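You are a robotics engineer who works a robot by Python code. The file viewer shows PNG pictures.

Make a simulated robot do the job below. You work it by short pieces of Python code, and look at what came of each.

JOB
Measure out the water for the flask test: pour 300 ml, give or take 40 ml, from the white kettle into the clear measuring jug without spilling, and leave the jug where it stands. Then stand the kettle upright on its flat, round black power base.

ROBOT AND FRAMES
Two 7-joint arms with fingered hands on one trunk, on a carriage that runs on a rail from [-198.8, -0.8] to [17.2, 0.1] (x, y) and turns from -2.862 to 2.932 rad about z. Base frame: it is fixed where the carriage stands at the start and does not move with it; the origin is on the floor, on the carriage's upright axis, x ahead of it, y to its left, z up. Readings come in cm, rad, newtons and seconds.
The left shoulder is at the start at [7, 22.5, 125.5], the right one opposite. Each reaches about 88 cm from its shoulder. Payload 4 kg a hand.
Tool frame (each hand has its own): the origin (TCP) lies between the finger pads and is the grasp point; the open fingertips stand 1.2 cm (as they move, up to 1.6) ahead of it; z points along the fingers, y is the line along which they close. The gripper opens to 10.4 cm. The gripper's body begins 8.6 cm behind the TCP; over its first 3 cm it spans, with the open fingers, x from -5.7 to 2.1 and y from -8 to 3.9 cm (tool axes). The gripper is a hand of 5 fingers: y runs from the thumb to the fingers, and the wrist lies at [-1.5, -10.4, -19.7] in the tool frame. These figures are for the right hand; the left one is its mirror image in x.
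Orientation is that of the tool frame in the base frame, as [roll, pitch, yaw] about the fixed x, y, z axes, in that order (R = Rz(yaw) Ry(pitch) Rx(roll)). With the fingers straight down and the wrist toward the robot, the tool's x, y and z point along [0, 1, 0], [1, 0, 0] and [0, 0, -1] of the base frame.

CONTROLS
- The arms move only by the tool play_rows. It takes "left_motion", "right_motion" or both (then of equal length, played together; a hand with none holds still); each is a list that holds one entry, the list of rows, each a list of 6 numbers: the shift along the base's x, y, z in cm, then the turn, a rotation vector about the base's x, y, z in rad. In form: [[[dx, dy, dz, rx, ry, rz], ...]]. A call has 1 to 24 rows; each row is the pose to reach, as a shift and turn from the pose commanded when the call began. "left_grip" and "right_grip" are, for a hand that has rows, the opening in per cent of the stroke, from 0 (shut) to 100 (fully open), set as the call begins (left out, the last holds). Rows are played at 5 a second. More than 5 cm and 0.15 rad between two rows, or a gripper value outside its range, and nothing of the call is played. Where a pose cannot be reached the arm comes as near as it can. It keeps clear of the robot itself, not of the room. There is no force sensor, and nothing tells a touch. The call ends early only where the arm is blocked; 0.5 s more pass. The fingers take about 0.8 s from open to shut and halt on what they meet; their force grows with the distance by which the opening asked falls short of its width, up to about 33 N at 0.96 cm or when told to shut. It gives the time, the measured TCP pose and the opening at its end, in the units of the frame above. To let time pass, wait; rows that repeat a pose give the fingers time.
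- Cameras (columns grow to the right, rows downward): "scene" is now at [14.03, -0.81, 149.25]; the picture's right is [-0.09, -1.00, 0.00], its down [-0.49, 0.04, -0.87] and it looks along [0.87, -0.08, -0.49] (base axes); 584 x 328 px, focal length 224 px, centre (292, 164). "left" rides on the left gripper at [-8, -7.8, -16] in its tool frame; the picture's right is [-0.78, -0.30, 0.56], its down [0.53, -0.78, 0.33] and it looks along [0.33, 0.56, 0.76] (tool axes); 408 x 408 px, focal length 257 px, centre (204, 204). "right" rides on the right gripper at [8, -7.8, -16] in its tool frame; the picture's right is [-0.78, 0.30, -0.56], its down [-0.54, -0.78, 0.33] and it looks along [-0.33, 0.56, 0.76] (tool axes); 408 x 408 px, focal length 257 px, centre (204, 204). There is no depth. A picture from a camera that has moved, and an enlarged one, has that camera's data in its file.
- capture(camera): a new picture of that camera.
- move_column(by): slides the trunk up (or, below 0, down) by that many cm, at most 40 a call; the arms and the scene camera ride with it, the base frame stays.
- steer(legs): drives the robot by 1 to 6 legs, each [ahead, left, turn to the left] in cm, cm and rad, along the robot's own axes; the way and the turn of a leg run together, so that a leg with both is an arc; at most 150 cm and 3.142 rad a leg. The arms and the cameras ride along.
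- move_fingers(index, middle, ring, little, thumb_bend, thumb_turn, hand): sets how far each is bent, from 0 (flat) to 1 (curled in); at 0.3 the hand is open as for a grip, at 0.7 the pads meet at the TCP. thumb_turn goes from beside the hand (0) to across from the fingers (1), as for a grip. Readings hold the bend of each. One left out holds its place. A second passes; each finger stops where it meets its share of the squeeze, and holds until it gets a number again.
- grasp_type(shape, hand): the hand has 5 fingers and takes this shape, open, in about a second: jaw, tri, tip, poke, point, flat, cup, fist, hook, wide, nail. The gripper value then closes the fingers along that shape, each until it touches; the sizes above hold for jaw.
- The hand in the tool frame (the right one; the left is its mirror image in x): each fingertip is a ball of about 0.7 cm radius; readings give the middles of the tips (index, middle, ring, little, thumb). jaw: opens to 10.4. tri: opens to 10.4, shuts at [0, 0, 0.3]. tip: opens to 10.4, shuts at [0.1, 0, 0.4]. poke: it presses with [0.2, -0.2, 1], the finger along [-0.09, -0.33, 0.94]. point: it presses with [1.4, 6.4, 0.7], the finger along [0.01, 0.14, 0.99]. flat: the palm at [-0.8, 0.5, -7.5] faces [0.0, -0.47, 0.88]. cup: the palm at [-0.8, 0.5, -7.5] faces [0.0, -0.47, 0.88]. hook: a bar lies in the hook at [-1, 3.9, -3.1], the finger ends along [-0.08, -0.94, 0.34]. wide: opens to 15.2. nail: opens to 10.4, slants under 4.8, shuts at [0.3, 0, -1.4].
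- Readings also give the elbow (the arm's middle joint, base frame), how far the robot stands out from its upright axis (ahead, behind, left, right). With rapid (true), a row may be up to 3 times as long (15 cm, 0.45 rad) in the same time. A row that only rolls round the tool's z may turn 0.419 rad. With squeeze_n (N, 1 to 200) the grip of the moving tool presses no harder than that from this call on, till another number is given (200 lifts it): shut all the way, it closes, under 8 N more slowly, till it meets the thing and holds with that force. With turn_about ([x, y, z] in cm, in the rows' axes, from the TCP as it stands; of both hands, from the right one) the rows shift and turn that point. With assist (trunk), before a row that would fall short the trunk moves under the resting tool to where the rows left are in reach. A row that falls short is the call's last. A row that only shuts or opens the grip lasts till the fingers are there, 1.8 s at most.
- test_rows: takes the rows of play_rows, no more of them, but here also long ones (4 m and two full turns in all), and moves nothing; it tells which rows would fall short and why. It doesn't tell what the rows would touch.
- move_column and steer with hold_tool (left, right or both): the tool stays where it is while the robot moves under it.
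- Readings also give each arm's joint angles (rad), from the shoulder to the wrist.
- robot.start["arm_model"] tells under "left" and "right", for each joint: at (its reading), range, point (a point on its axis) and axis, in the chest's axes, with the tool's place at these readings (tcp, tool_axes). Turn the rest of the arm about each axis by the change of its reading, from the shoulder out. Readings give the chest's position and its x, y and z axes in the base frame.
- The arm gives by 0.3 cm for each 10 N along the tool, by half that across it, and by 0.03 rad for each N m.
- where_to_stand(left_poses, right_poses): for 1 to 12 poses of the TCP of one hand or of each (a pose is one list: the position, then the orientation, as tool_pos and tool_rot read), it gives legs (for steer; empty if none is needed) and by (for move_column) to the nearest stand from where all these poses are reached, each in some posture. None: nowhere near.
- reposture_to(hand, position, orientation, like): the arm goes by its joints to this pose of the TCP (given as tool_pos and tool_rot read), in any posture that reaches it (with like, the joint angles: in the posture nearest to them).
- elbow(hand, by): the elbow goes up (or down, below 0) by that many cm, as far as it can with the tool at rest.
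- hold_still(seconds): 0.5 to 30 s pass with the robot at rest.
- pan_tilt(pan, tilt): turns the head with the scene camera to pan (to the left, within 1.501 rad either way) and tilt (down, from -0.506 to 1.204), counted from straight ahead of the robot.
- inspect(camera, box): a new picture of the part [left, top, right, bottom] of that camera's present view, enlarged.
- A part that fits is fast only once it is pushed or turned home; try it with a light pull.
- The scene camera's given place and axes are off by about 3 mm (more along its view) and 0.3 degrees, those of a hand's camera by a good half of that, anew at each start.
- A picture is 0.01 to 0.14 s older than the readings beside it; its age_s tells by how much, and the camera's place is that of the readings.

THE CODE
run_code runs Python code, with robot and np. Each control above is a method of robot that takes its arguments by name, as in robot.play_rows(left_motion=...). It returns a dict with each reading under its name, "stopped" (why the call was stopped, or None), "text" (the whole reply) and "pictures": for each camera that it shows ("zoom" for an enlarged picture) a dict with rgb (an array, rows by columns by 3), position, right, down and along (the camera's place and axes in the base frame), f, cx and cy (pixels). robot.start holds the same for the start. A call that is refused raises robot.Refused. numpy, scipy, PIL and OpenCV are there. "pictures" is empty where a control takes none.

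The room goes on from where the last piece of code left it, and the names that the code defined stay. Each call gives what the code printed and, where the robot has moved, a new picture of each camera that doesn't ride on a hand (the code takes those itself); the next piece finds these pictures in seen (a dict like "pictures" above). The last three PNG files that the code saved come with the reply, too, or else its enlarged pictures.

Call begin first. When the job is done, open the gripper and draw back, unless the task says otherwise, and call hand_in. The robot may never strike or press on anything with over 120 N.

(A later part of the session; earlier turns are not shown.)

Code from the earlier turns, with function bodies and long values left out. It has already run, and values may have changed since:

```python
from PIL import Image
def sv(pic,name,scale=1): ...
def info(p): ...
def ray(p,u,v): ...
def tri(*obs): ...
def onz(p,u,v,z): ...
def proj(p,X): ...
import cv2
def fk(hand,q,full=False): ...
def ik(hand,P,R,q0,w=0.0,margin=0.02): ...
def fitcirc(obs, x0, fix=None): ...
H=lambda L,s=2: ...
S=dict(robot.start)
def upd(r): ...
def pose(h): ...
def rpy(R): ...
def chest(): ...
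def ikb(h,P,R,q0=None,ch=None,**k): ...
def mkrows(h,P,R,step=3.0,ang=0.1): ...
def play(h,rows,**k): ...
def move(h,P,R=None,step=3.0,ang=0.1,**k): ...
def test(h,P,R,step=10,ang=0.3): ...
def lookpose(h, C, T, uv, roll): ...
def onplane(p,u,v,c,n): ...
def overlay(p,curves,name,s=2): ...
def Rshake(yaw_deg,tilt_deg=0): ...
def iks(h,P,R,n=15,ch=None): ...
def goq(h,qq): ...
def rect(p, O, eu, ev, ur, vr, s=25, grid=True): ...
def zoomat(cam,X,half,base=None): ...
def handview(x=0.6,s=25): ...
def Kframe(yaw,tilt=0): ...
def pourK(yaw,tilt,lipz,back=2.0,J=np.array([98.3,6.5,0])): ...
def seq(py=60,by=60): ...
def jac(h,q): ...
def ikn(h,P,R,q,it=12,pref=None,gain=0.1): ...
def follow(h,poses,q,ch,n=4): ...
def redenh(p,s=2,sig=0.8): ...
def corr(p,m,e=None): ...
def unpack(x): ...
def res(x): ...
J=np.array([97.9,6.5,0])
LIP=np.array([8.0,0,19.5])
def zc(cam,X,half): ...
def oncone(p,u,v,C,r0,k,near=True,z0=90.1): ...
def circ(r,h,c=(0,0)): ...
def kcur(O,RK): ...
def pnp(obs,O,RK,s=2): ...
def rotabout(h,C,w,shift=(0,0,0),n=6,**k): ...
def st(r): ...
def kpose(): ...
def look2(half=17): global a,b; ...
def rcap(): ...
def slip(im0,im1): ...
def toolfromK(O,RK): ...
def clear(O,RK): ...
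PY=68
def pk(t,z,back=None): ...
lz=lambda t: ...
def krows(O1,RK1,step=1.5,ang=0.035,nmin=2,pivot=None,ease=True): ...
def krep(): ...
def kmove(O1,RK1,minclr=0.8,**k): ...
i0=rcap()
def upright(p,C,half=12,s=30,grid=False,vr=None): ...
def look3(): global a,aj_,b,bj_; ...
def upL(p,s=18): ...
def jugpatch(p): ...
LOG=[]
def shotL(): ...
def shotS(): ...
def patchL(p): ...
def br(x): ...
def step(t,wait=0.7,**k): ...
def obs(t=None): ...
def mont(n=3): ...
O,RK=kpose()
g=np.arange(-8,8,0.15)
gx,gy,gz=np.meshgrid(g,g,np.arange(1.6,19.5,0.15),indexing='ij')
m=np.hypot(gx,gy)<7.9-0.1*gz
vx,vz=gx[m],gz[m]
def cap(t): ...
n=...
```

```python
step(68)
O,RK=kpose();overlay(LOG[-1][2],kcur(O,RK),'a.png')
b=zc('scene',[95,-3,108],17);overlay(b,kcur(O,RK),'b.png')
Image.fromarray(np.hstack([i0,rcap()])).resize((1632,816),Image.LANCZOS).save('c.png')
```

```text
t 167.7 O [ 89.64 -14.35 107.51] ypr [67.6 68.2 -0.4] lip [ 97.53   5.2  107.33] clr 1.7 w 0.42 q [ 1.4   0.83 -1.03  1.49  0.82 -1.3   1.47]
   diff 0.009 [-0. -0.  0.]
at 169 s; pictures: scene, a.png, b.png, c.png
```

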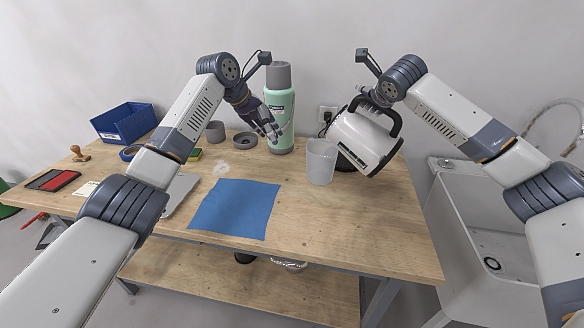

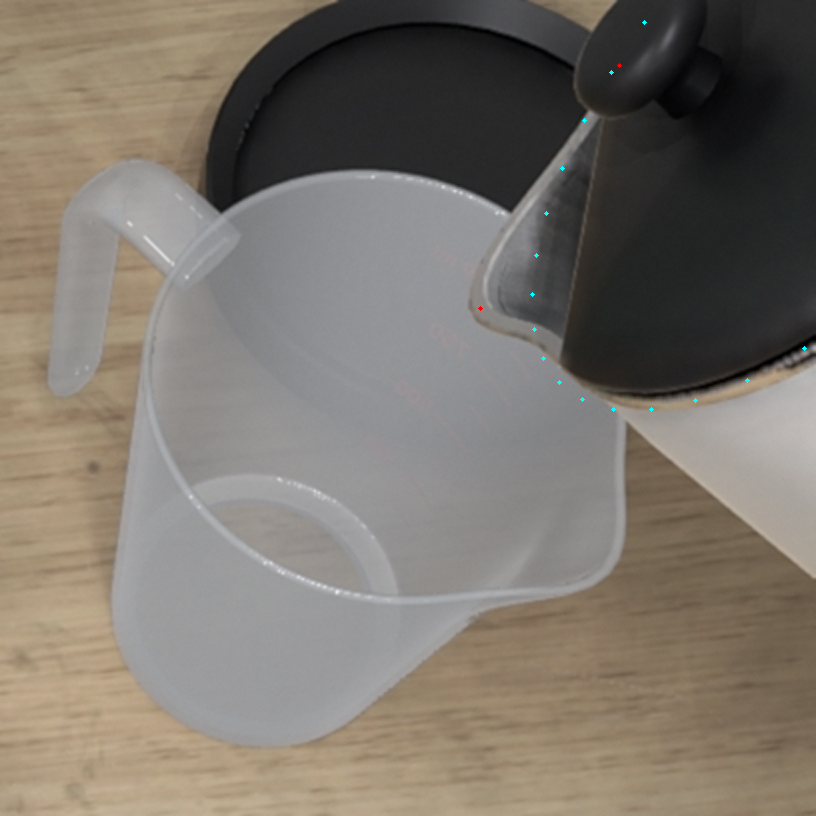

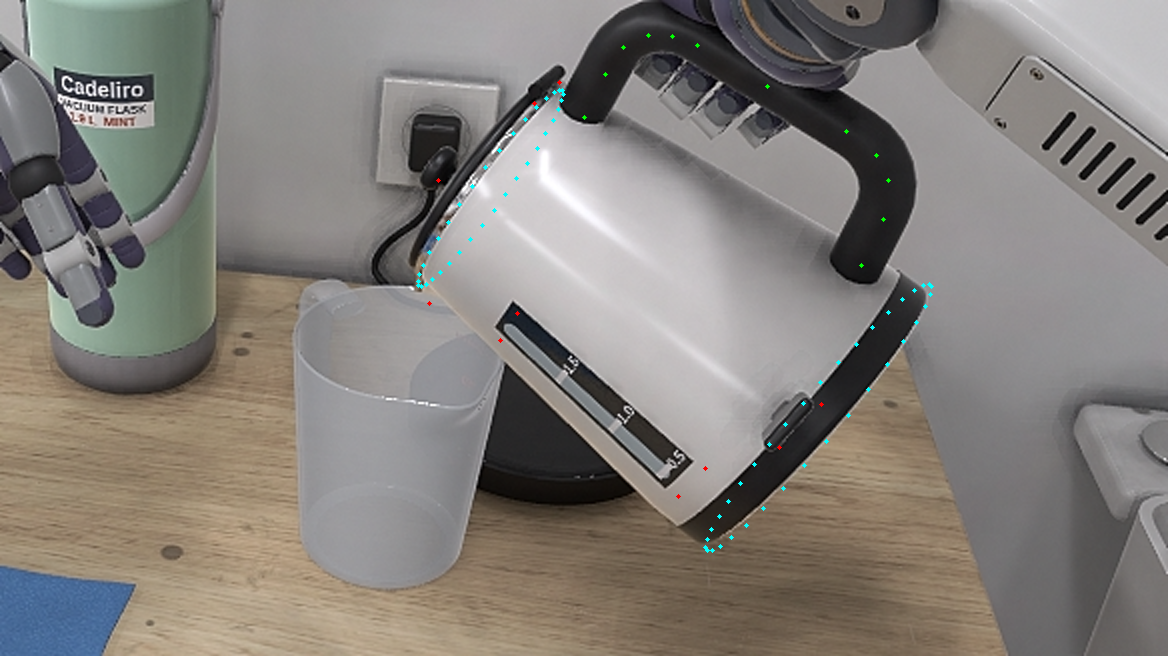

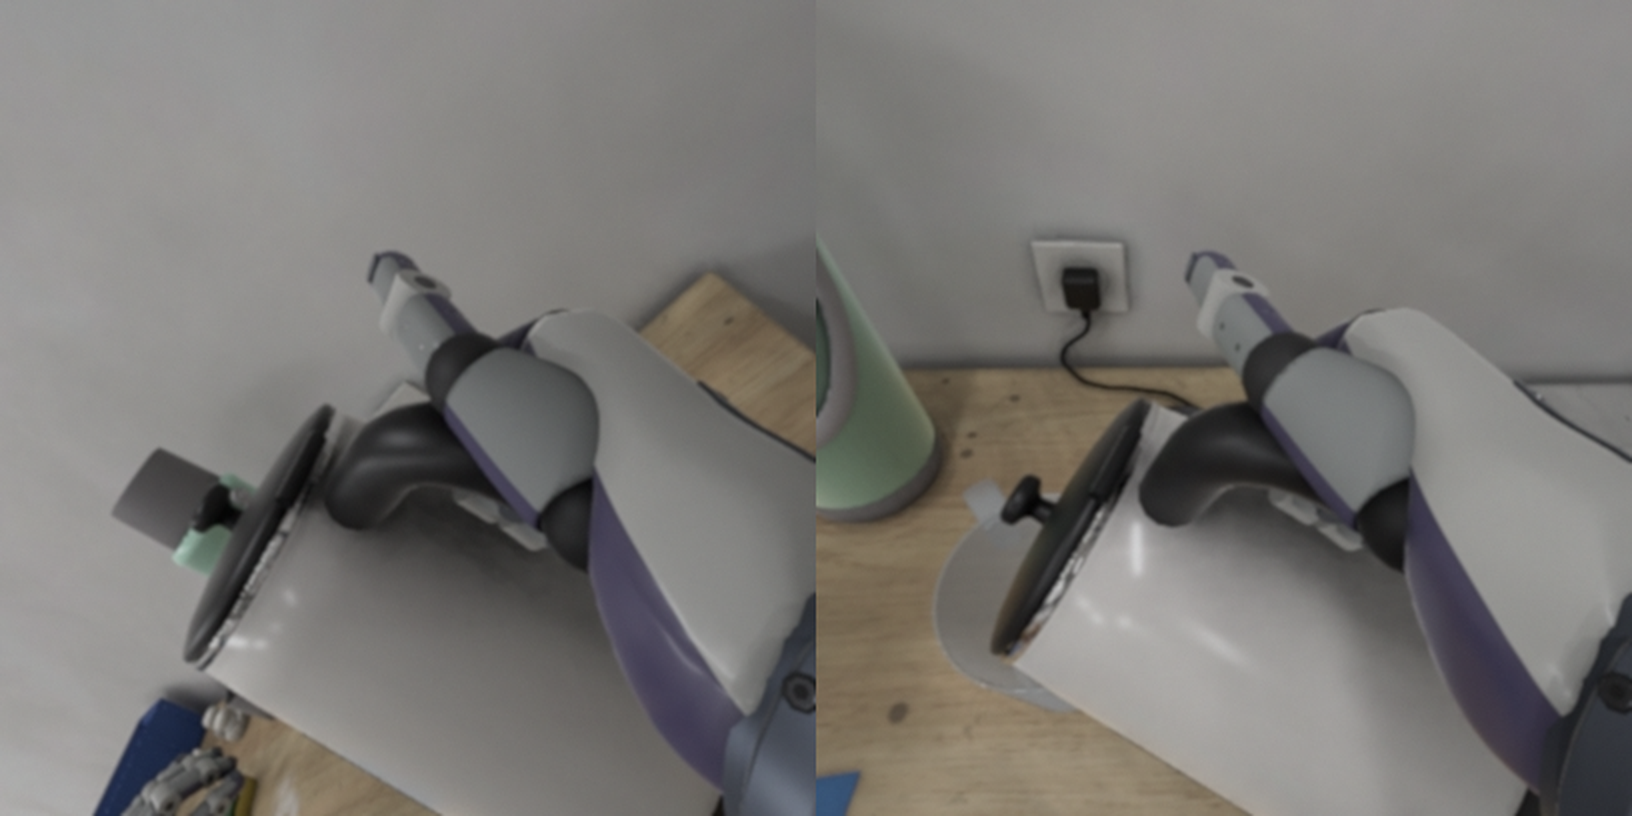

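```python
O,RK=pnp([(LOG[-1][2],dict(lip=(470,305),knob=(620,55))),(b,dict(gTL=(495,329),gTR=(515,302),gBL=(667,489),gBR=(693,460),sw1=(768,446),sw2=(810,402),hL=(533,92),hR=(560,70)))],*kpose())
P,R=pose('right');TK=(R.T@(O-P),R.T@RK);krep()
n=0
for t in (68.5,70,71.5):
    n+=1
    if step(t,wait=1.0):break
mont(n)
```

```text
O [ 89.27 -13.8  107.72] yaw,pitch,roll [69.  66.8  1.6] maxres 0.23 lowest 100.46
t 168.4 O [ 89.27 -13.8  107.72] ypr [69.  66.8  1.6] lip [ 97.31   5.68 108.03] clr 2.0 w 0.42 q [ 1.4   0.83 -1.03  1.49  0.82 -1.3   1.47]
t 169.8 O [ 89.53 -14.15 107.8 ] ypr [68.8 68.5  0.7] lip [ 97.35   5.41 107.51] clr 1.8 w 0.42 q [ 1.4   0.82 -1.04  1.48  0.81 -1.31  1.44]
   diff 0.008 [ 0. -0.  0.]
t 171.8 O [ 89.4  -14.28 107.93] ypr [67.5 70.1 -0.2] lip [ 97.42   5.19 107.04] clr 1.7 w 0.42 q [ 1.41  0.8  -1.06  1.46  0.8  -1.33  1.44]
   diff 0.011 [-0.1 -0.  -0. ]
t 173.9 O [ 89.46 -14.18 108.65] ypr [68.8 71.3  0.4] lip [ 97.2    5.38 107.33] clr 2.0 w 0.42 q [ 1.43  0.78 -1.06  1.44  0.81 -1.35  1.41]
   diff 0.021 [0.3 0.5 0.8]
at 175 s; pictures: scene, a.png
```

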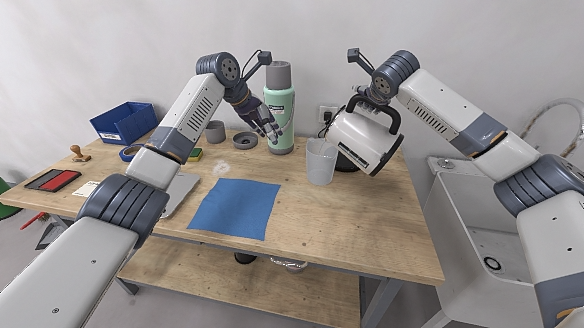

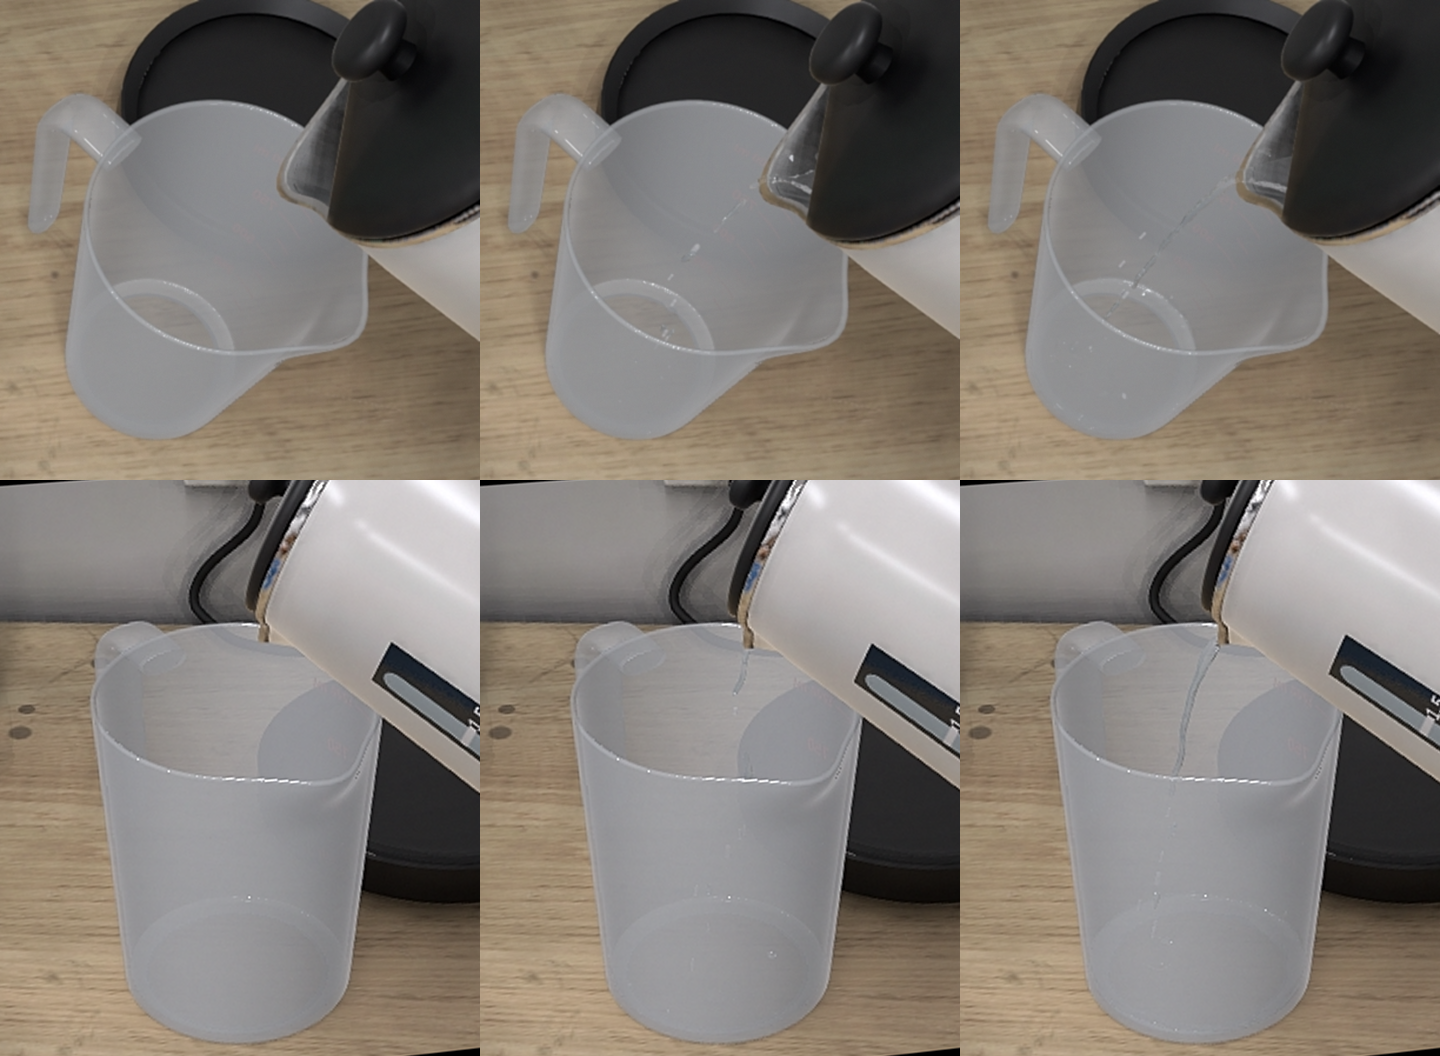

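```python
BACK=1.7
step(73,wait=1.0);step(74.5,wait=1.5);upd(robot.hold_still(seconds=5));obs();krep()
mont(3)
sv(LOG[-1][2],'b.png',2)
zs=zc('scene',[97.9,6.5,96],8);sv(zs,'c.png',2)
```

```text
t 178.4 O [ 89.52 -14.61 109.08] ypr [67.1 73.2 -0.9] lip [ 97.39   4.84 107.07] clr 2.1 w 0.42 q [ 1.44  0.77 -1.07  1.42  0.8  -1.37  1.39]
   diff 0.016 [0.8 1.1 1.4]
t 180.4 O [ 89.28 -14.52 109.6 ] ypr [68.5 74.4  0.5] lip [ 97.1    4.89 107.12] clr 2.3 w 0.42 q [ 1.46  0.75 -1.08  1.4   0.8  -1.4   1.38]
   diff 0.017 [0.1 0.5 0.8]
   diff 0.02 [0.  0.5 0.8]
t 187.1 O [ 89.33 -14.5  109.59] ypr [68.1 74.4  0.1] lip [ 97.17   4.91 107.14] clr 2.3 w 0.42 q [ 1.46  0.74 -1.08  1.4   0.8  -1.4   1.38]
at 189 s; pictures: scene, a.png, b.png, c.png
```

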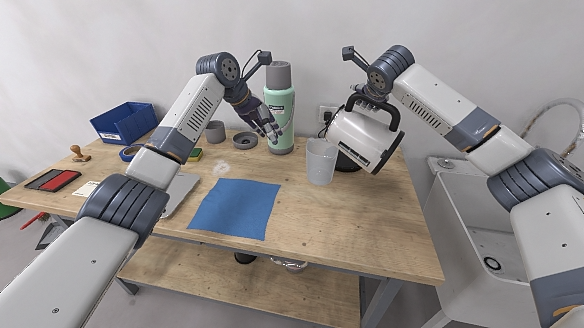

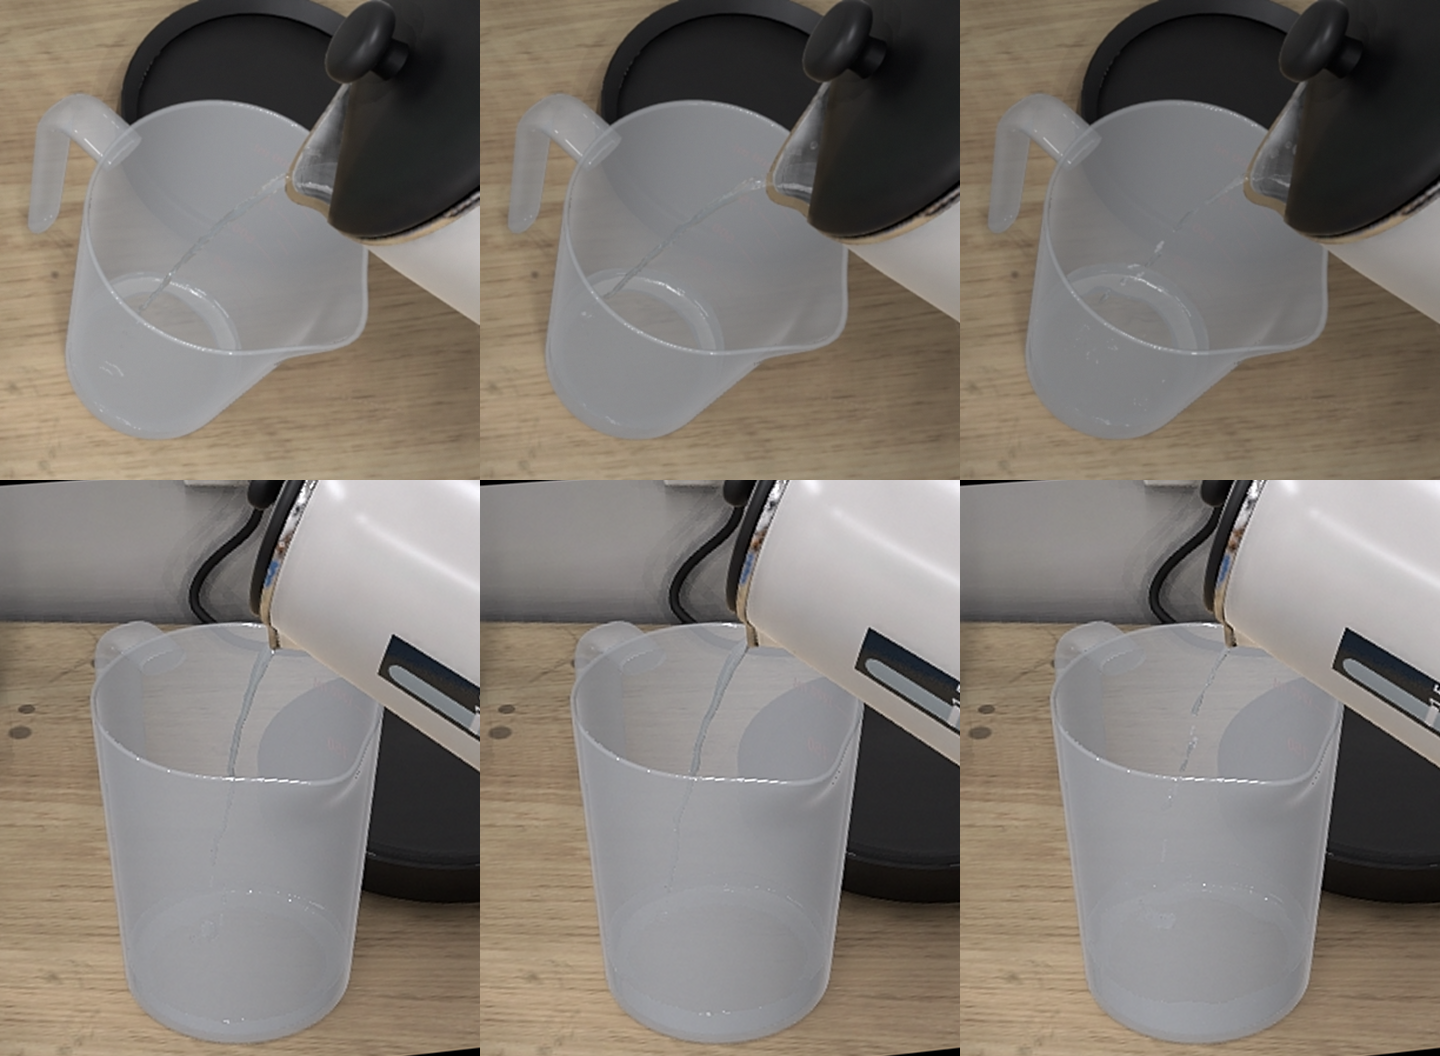

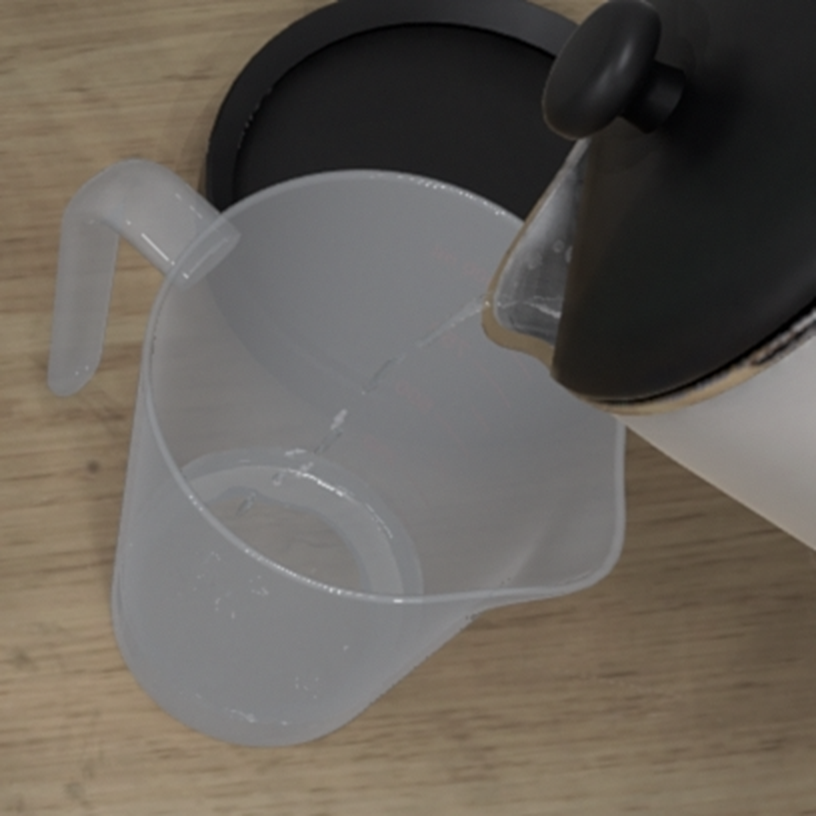

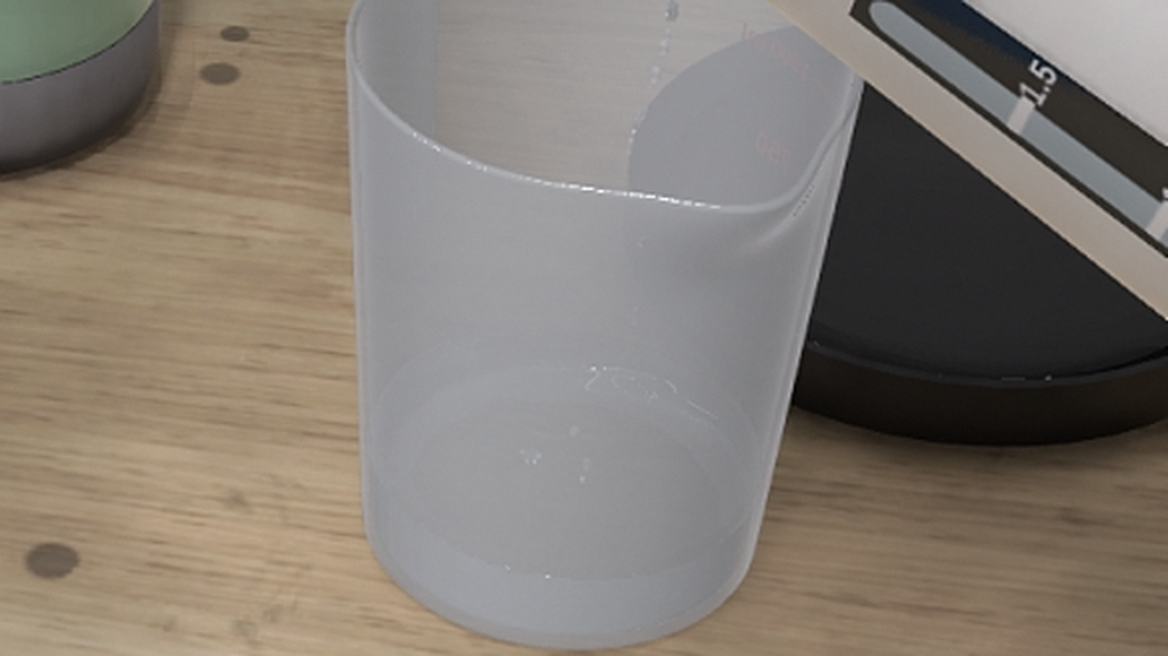

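```python
ZV=np.array([90.45,92.12,93.73,95.31,96.8,98.26]);VV=np.array([0,125,250,375,500,625])
vol=lambda z:np.interp(z,ZV,VV)
def unwrap(p,az0,az1,z0=90,z1=97,dr=0.0,sz=40,sa=4):
    az=np.radians(np.arange(az0,az1,1/sa));zs=np.arange(z1,z0,-1/sz);A,Z=np.meshgrid(az,zs);r=4.82+dr+(Z-90.4)*0.063
    X=np.stack([J[0]+r*np.cos(A),J[1]+r*np.sin(A),Z],-1)
    uv=proj(p,X.reshape(-1,3)).reshape(A.shape+(2,)).astype('float32')-0.5
    return cv2.remap(p['rgb'].astype('float32'),uv[...,0],uv[...,1],cv2.INTER_LINEAR),zs
def enh(im,gain=9):
    im=cv2.GaussianBlur(im,(0,0),1.0);m=np.median(im.reshape(-1,3),0)
    return np.clip(128+(im-m)*gain,0,255).astype('uint8')
def lab(im,zs):
    im=np.ascontiguousarray(im)
    for z,v in list(zip(ZV,VV))[1:5]+[(94.36,300)]:
        y=int(np.argmin(np.abs(zs-z)));cv2.line(im,(0,y),(25,y),(255,0,0),1);cv2.line(im,(im.shape[1]-25,y),(im.shape[1],y),(255,0,0),1);cv2.putText(im,str(v),(28,y+4),0,0.4,(255,0,0))
    return im
def level(pl,ps,name='b.png'):
    u1,zs=unwrap(pl,-90,30);u2,_=unwrap(ps,125,245);u3,_=unwrap(ps,-55,65);u4,_=unwrap(pl,85,205)
    Image.fromarray(np.vstack([np.hstack([lab(enh(u1),zs),lab(enh(u4),zs)]),np.hstack([lab(enh(u2),zs),lab(enh(u3),zs)])])).resize((1440,840),Image.LANCZOS).save(name)
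def lv(name='b.png'):
    global pl,ps
    pl=zc('left',[98.3,5.5,95],7.5);ps=zc('scene',[97.9,6.5,94],7);level(pl,ps,name);print('t',S['time'])
upd(robot.hold_still(seconds=2));lv();sv(pl,'a.png',2)
Image.fromarray(redenh(pl)).save('c.png')
```

```text
t 193.8
at 194 s; pictures: scene, b.png, a.png, c.png
```

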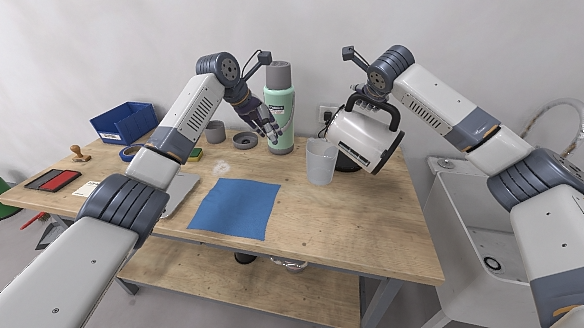

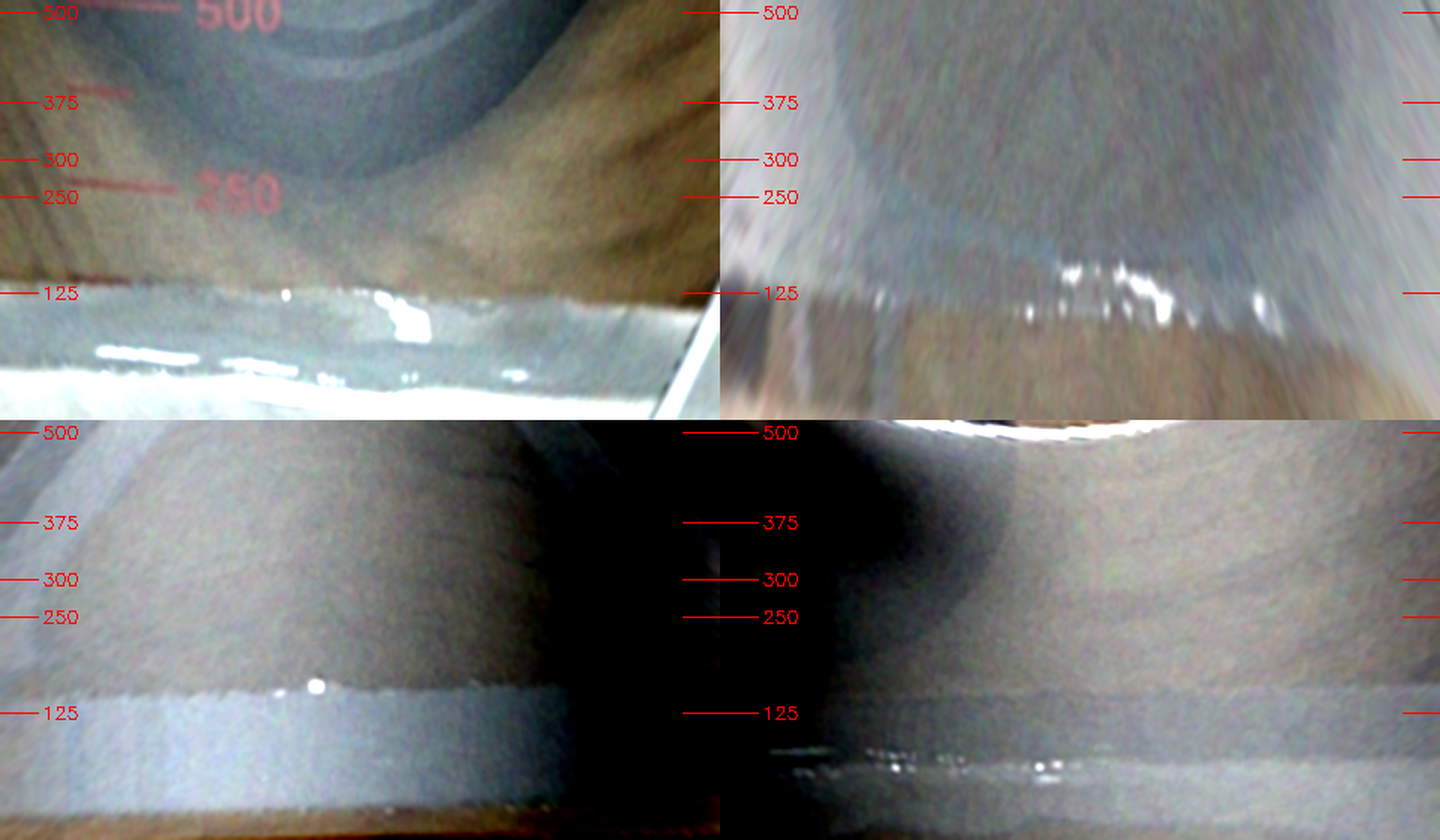

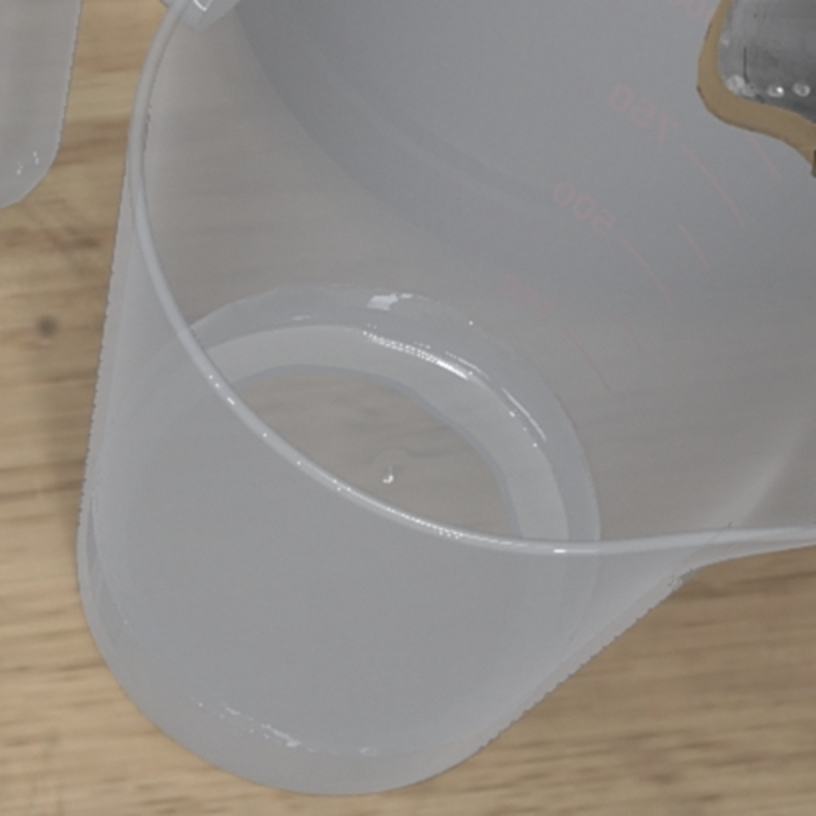

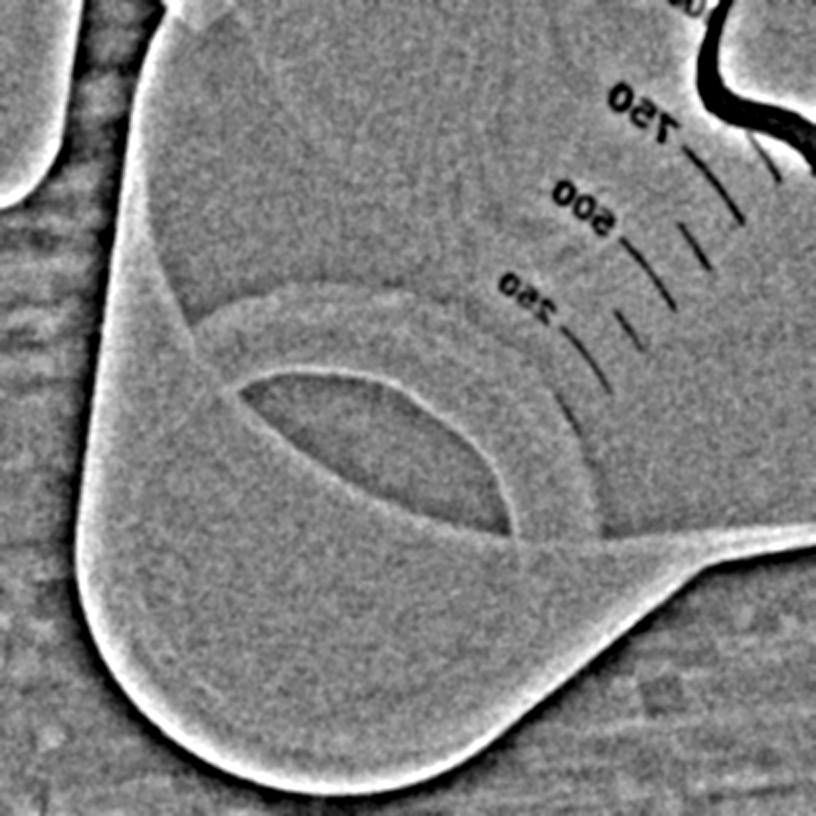

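```python
step(76,wait=1.0);step(77.3,wait=1.0);step(78.5,wait=1.0);upd(robot.hold_still(seconds=9));krep()
mont(3);lv();sv(pl,'c.png',2)
```

```text
t 197.3 O [ 89.36 -14.21 110.2 ] ypr [69.  76.1  1.1] lip [ 97.17   5.13 107.13] clr 2.3 w 0.42 q [ 1.48  0.72 -1.09  1.36  0.8  -1.42  1.36]
   diff 0.016 [-0.1  0.4  0.8]
t 199.6 O [ 89.63 -14.44 110.53] ypr [66.8 77.  -1.2] lip [ 97.43   4.83 107.12] clr 2.5 w 0.41 q [ 1.51  0.71 -1.13  1.35  0.82 -1.41  1.35]
   diff 0.013 [0.1 0.6 1.1]
t 201.5 O [ 89.45 -14.21 111.08] ypr [68.2 78.6  0.1] lip [ 97.19   4.99 107.1 ] clr 2.6 w 0.41 q [ 1.53  0.69 -1.14  1.32  0.82 -1.44  1.34]
   diff 0.016 [0.5 1.2 1.8]
t 211.7 O [ 89.45 -14.24 111.09] ypr [68.2 78.6  0.1] lip [ 97.19   4.96 107.11] clr 2.6 w 0.41 q [ 1.53  0.69 -1.14  1.32  0.82 -1.44  1.34]
t 211.7
at 213 s; pictures: scene, a.png, b.png, c.png
```

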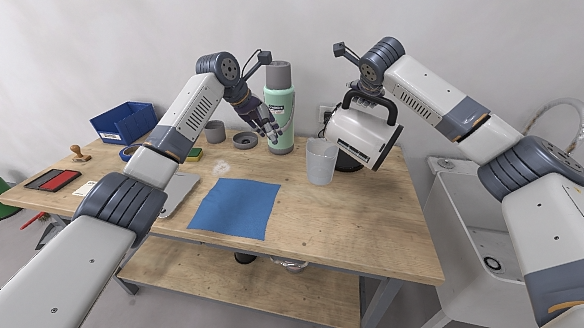

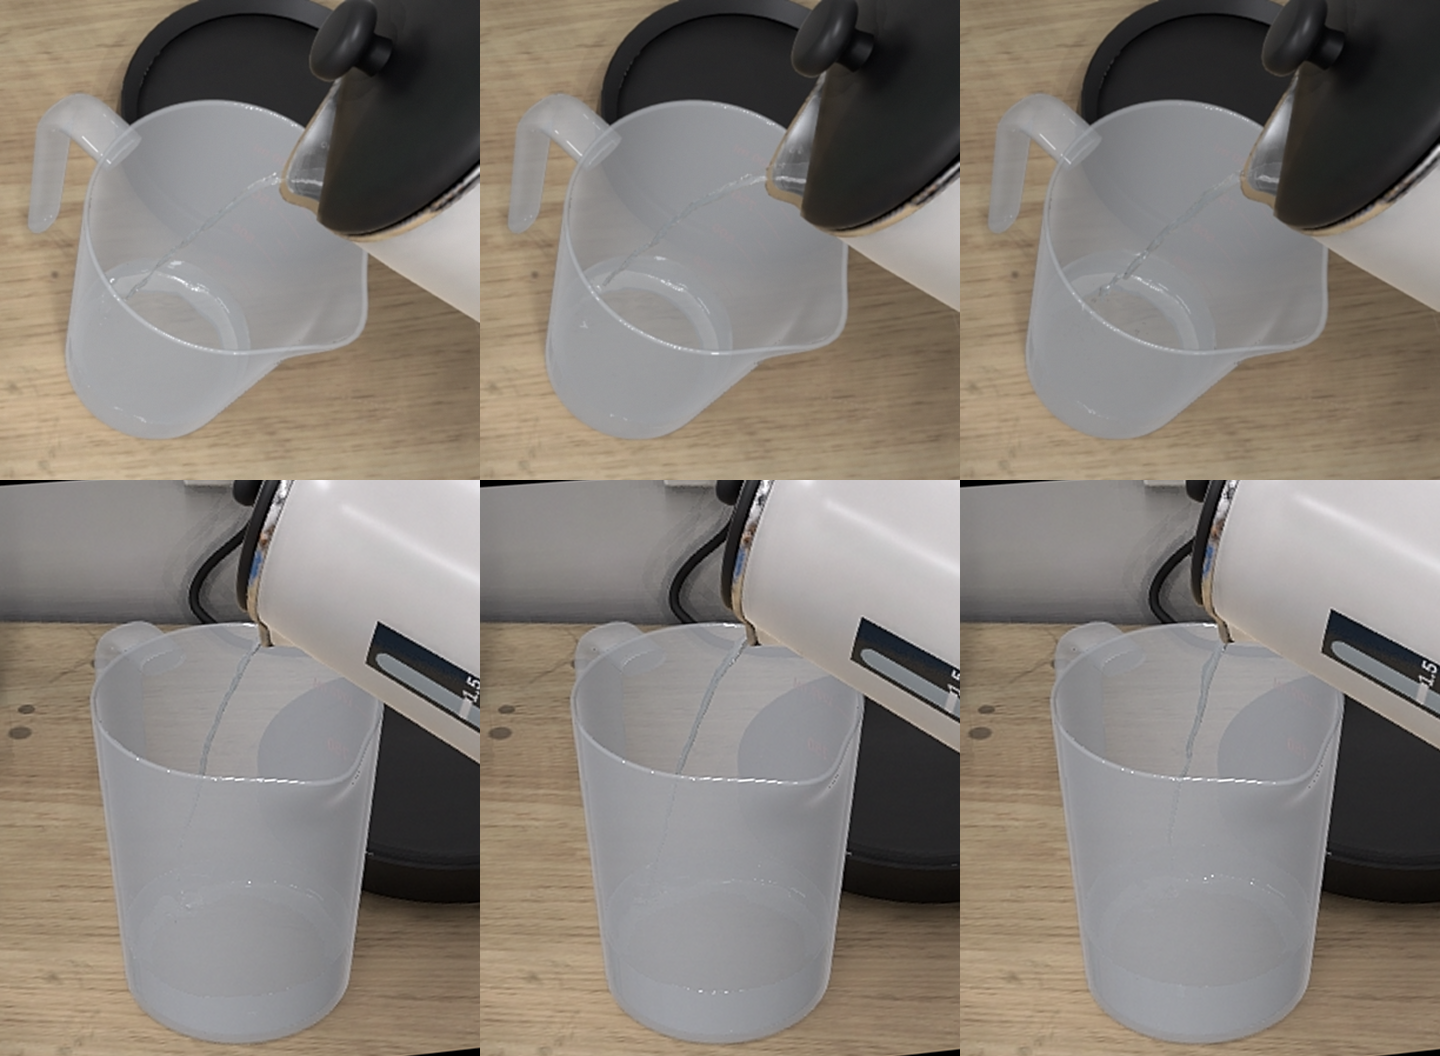

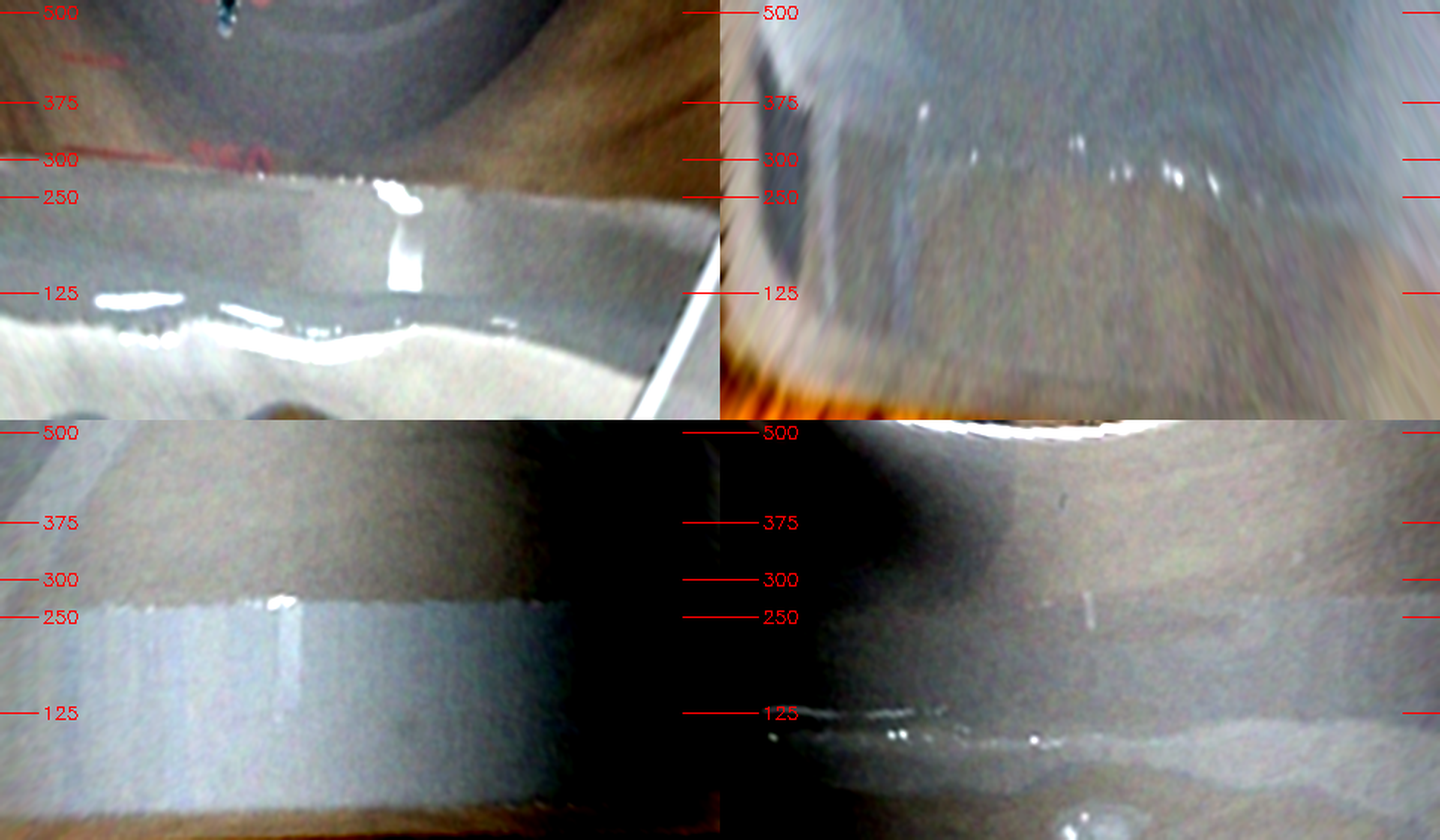

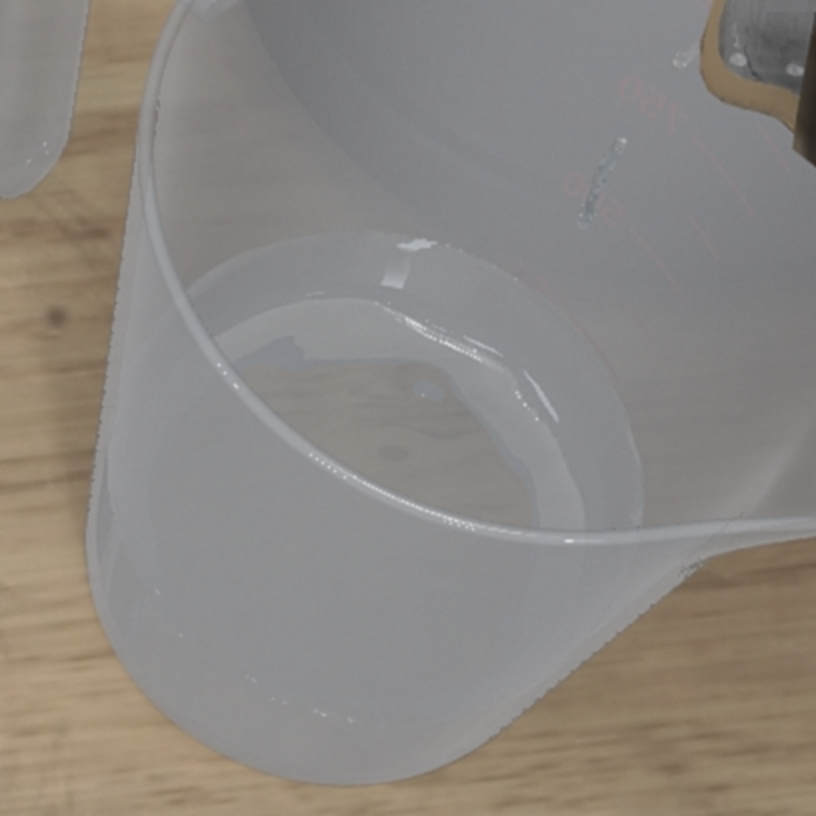

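```python
O,RK=kpose();lf=Kframe(PY)[:,1]
rotabout('right',O+RK@LIP,lf*np.radians(1.5),n=4);upd(robot.hold_still(seconds=9));krep()
lv();sv(pl,'c.png',2)
```

```text
t 225.8 O [ 89.42 -14.17 111.77] ypr [68.4 79.9  0.4] lip [ 97.11   4.94 107.29] clr 2.9 w 0.41 q [ 1.54  0.66 -1.14  1.28  0.82 -1.45  1.31]
t 225.8
at 226 s; pictures: scene, b.png, c.png
```

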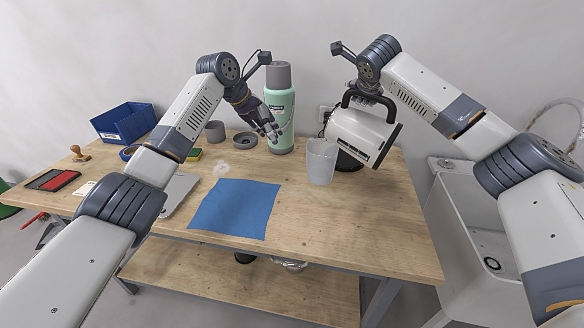

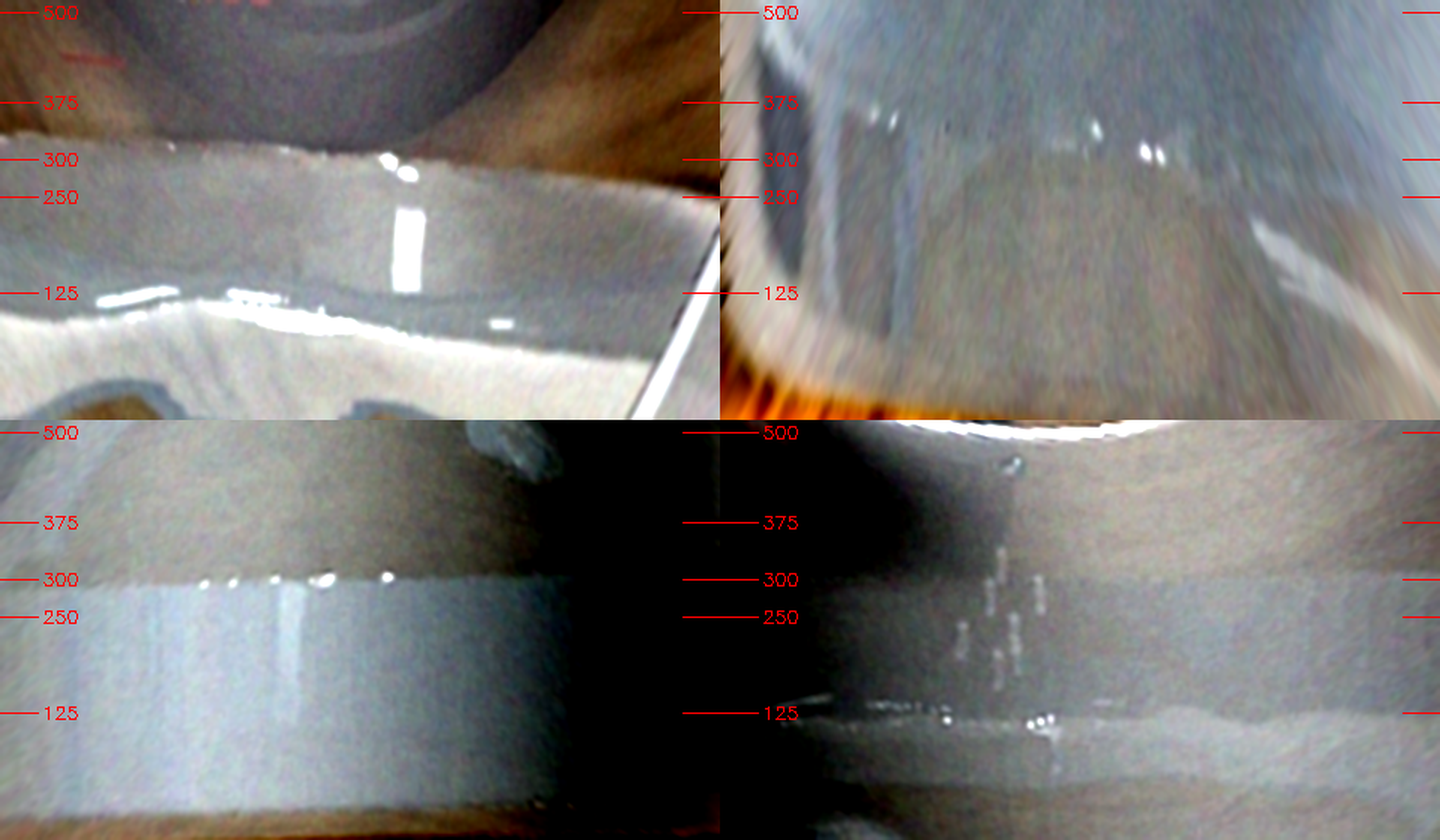

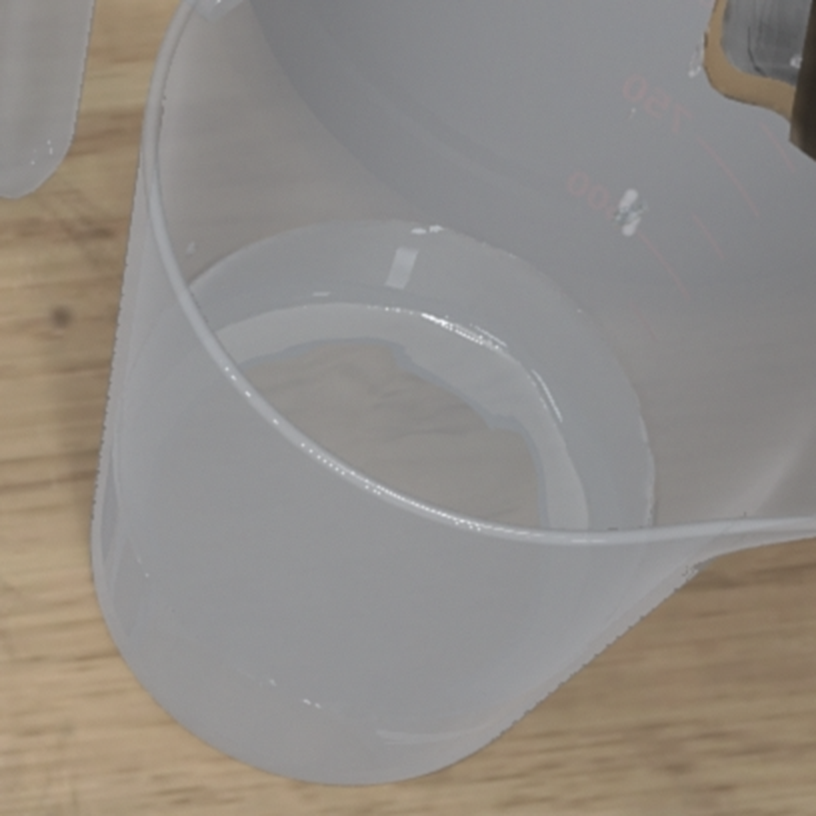

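```python
O,RK=kpose()
rotabout('right',O+RK@LIP,lf*np.radians(0.55),n=3);upd(robot.hold_still(seconds=7));krep()
BACK=1.2
kmove(*pk(70,107.6),pivot=LIP,step=1.0,ang=0.03)
upd(robot.hold_still(seconds=5))
lv();sv(pl,'c.png',2);sv(ps,'a.png',2)
```

```text
t 236.2 O [ 89.67 -14.14 111.92] ypr [68.6 80.6  0.6] lip [ 97.33   4.93 107.22] clr 2.9 w 0.41 q [ 1.55  0.65 -1.15  1.27  0.82 -1.46  1.31]
t 238.5 O [ 89.49 -14.07 108.32] ypr [68.  70.1  0. ] lip [ 97.38   5.45 107.45] clr 1.9 w 0.41 q [ 1.43  0.8  -1.07  1.45  0.82 -1.33  1.44]
t 243.6
at 244 s; pictures: scene, b.png, c.png, a.png
```

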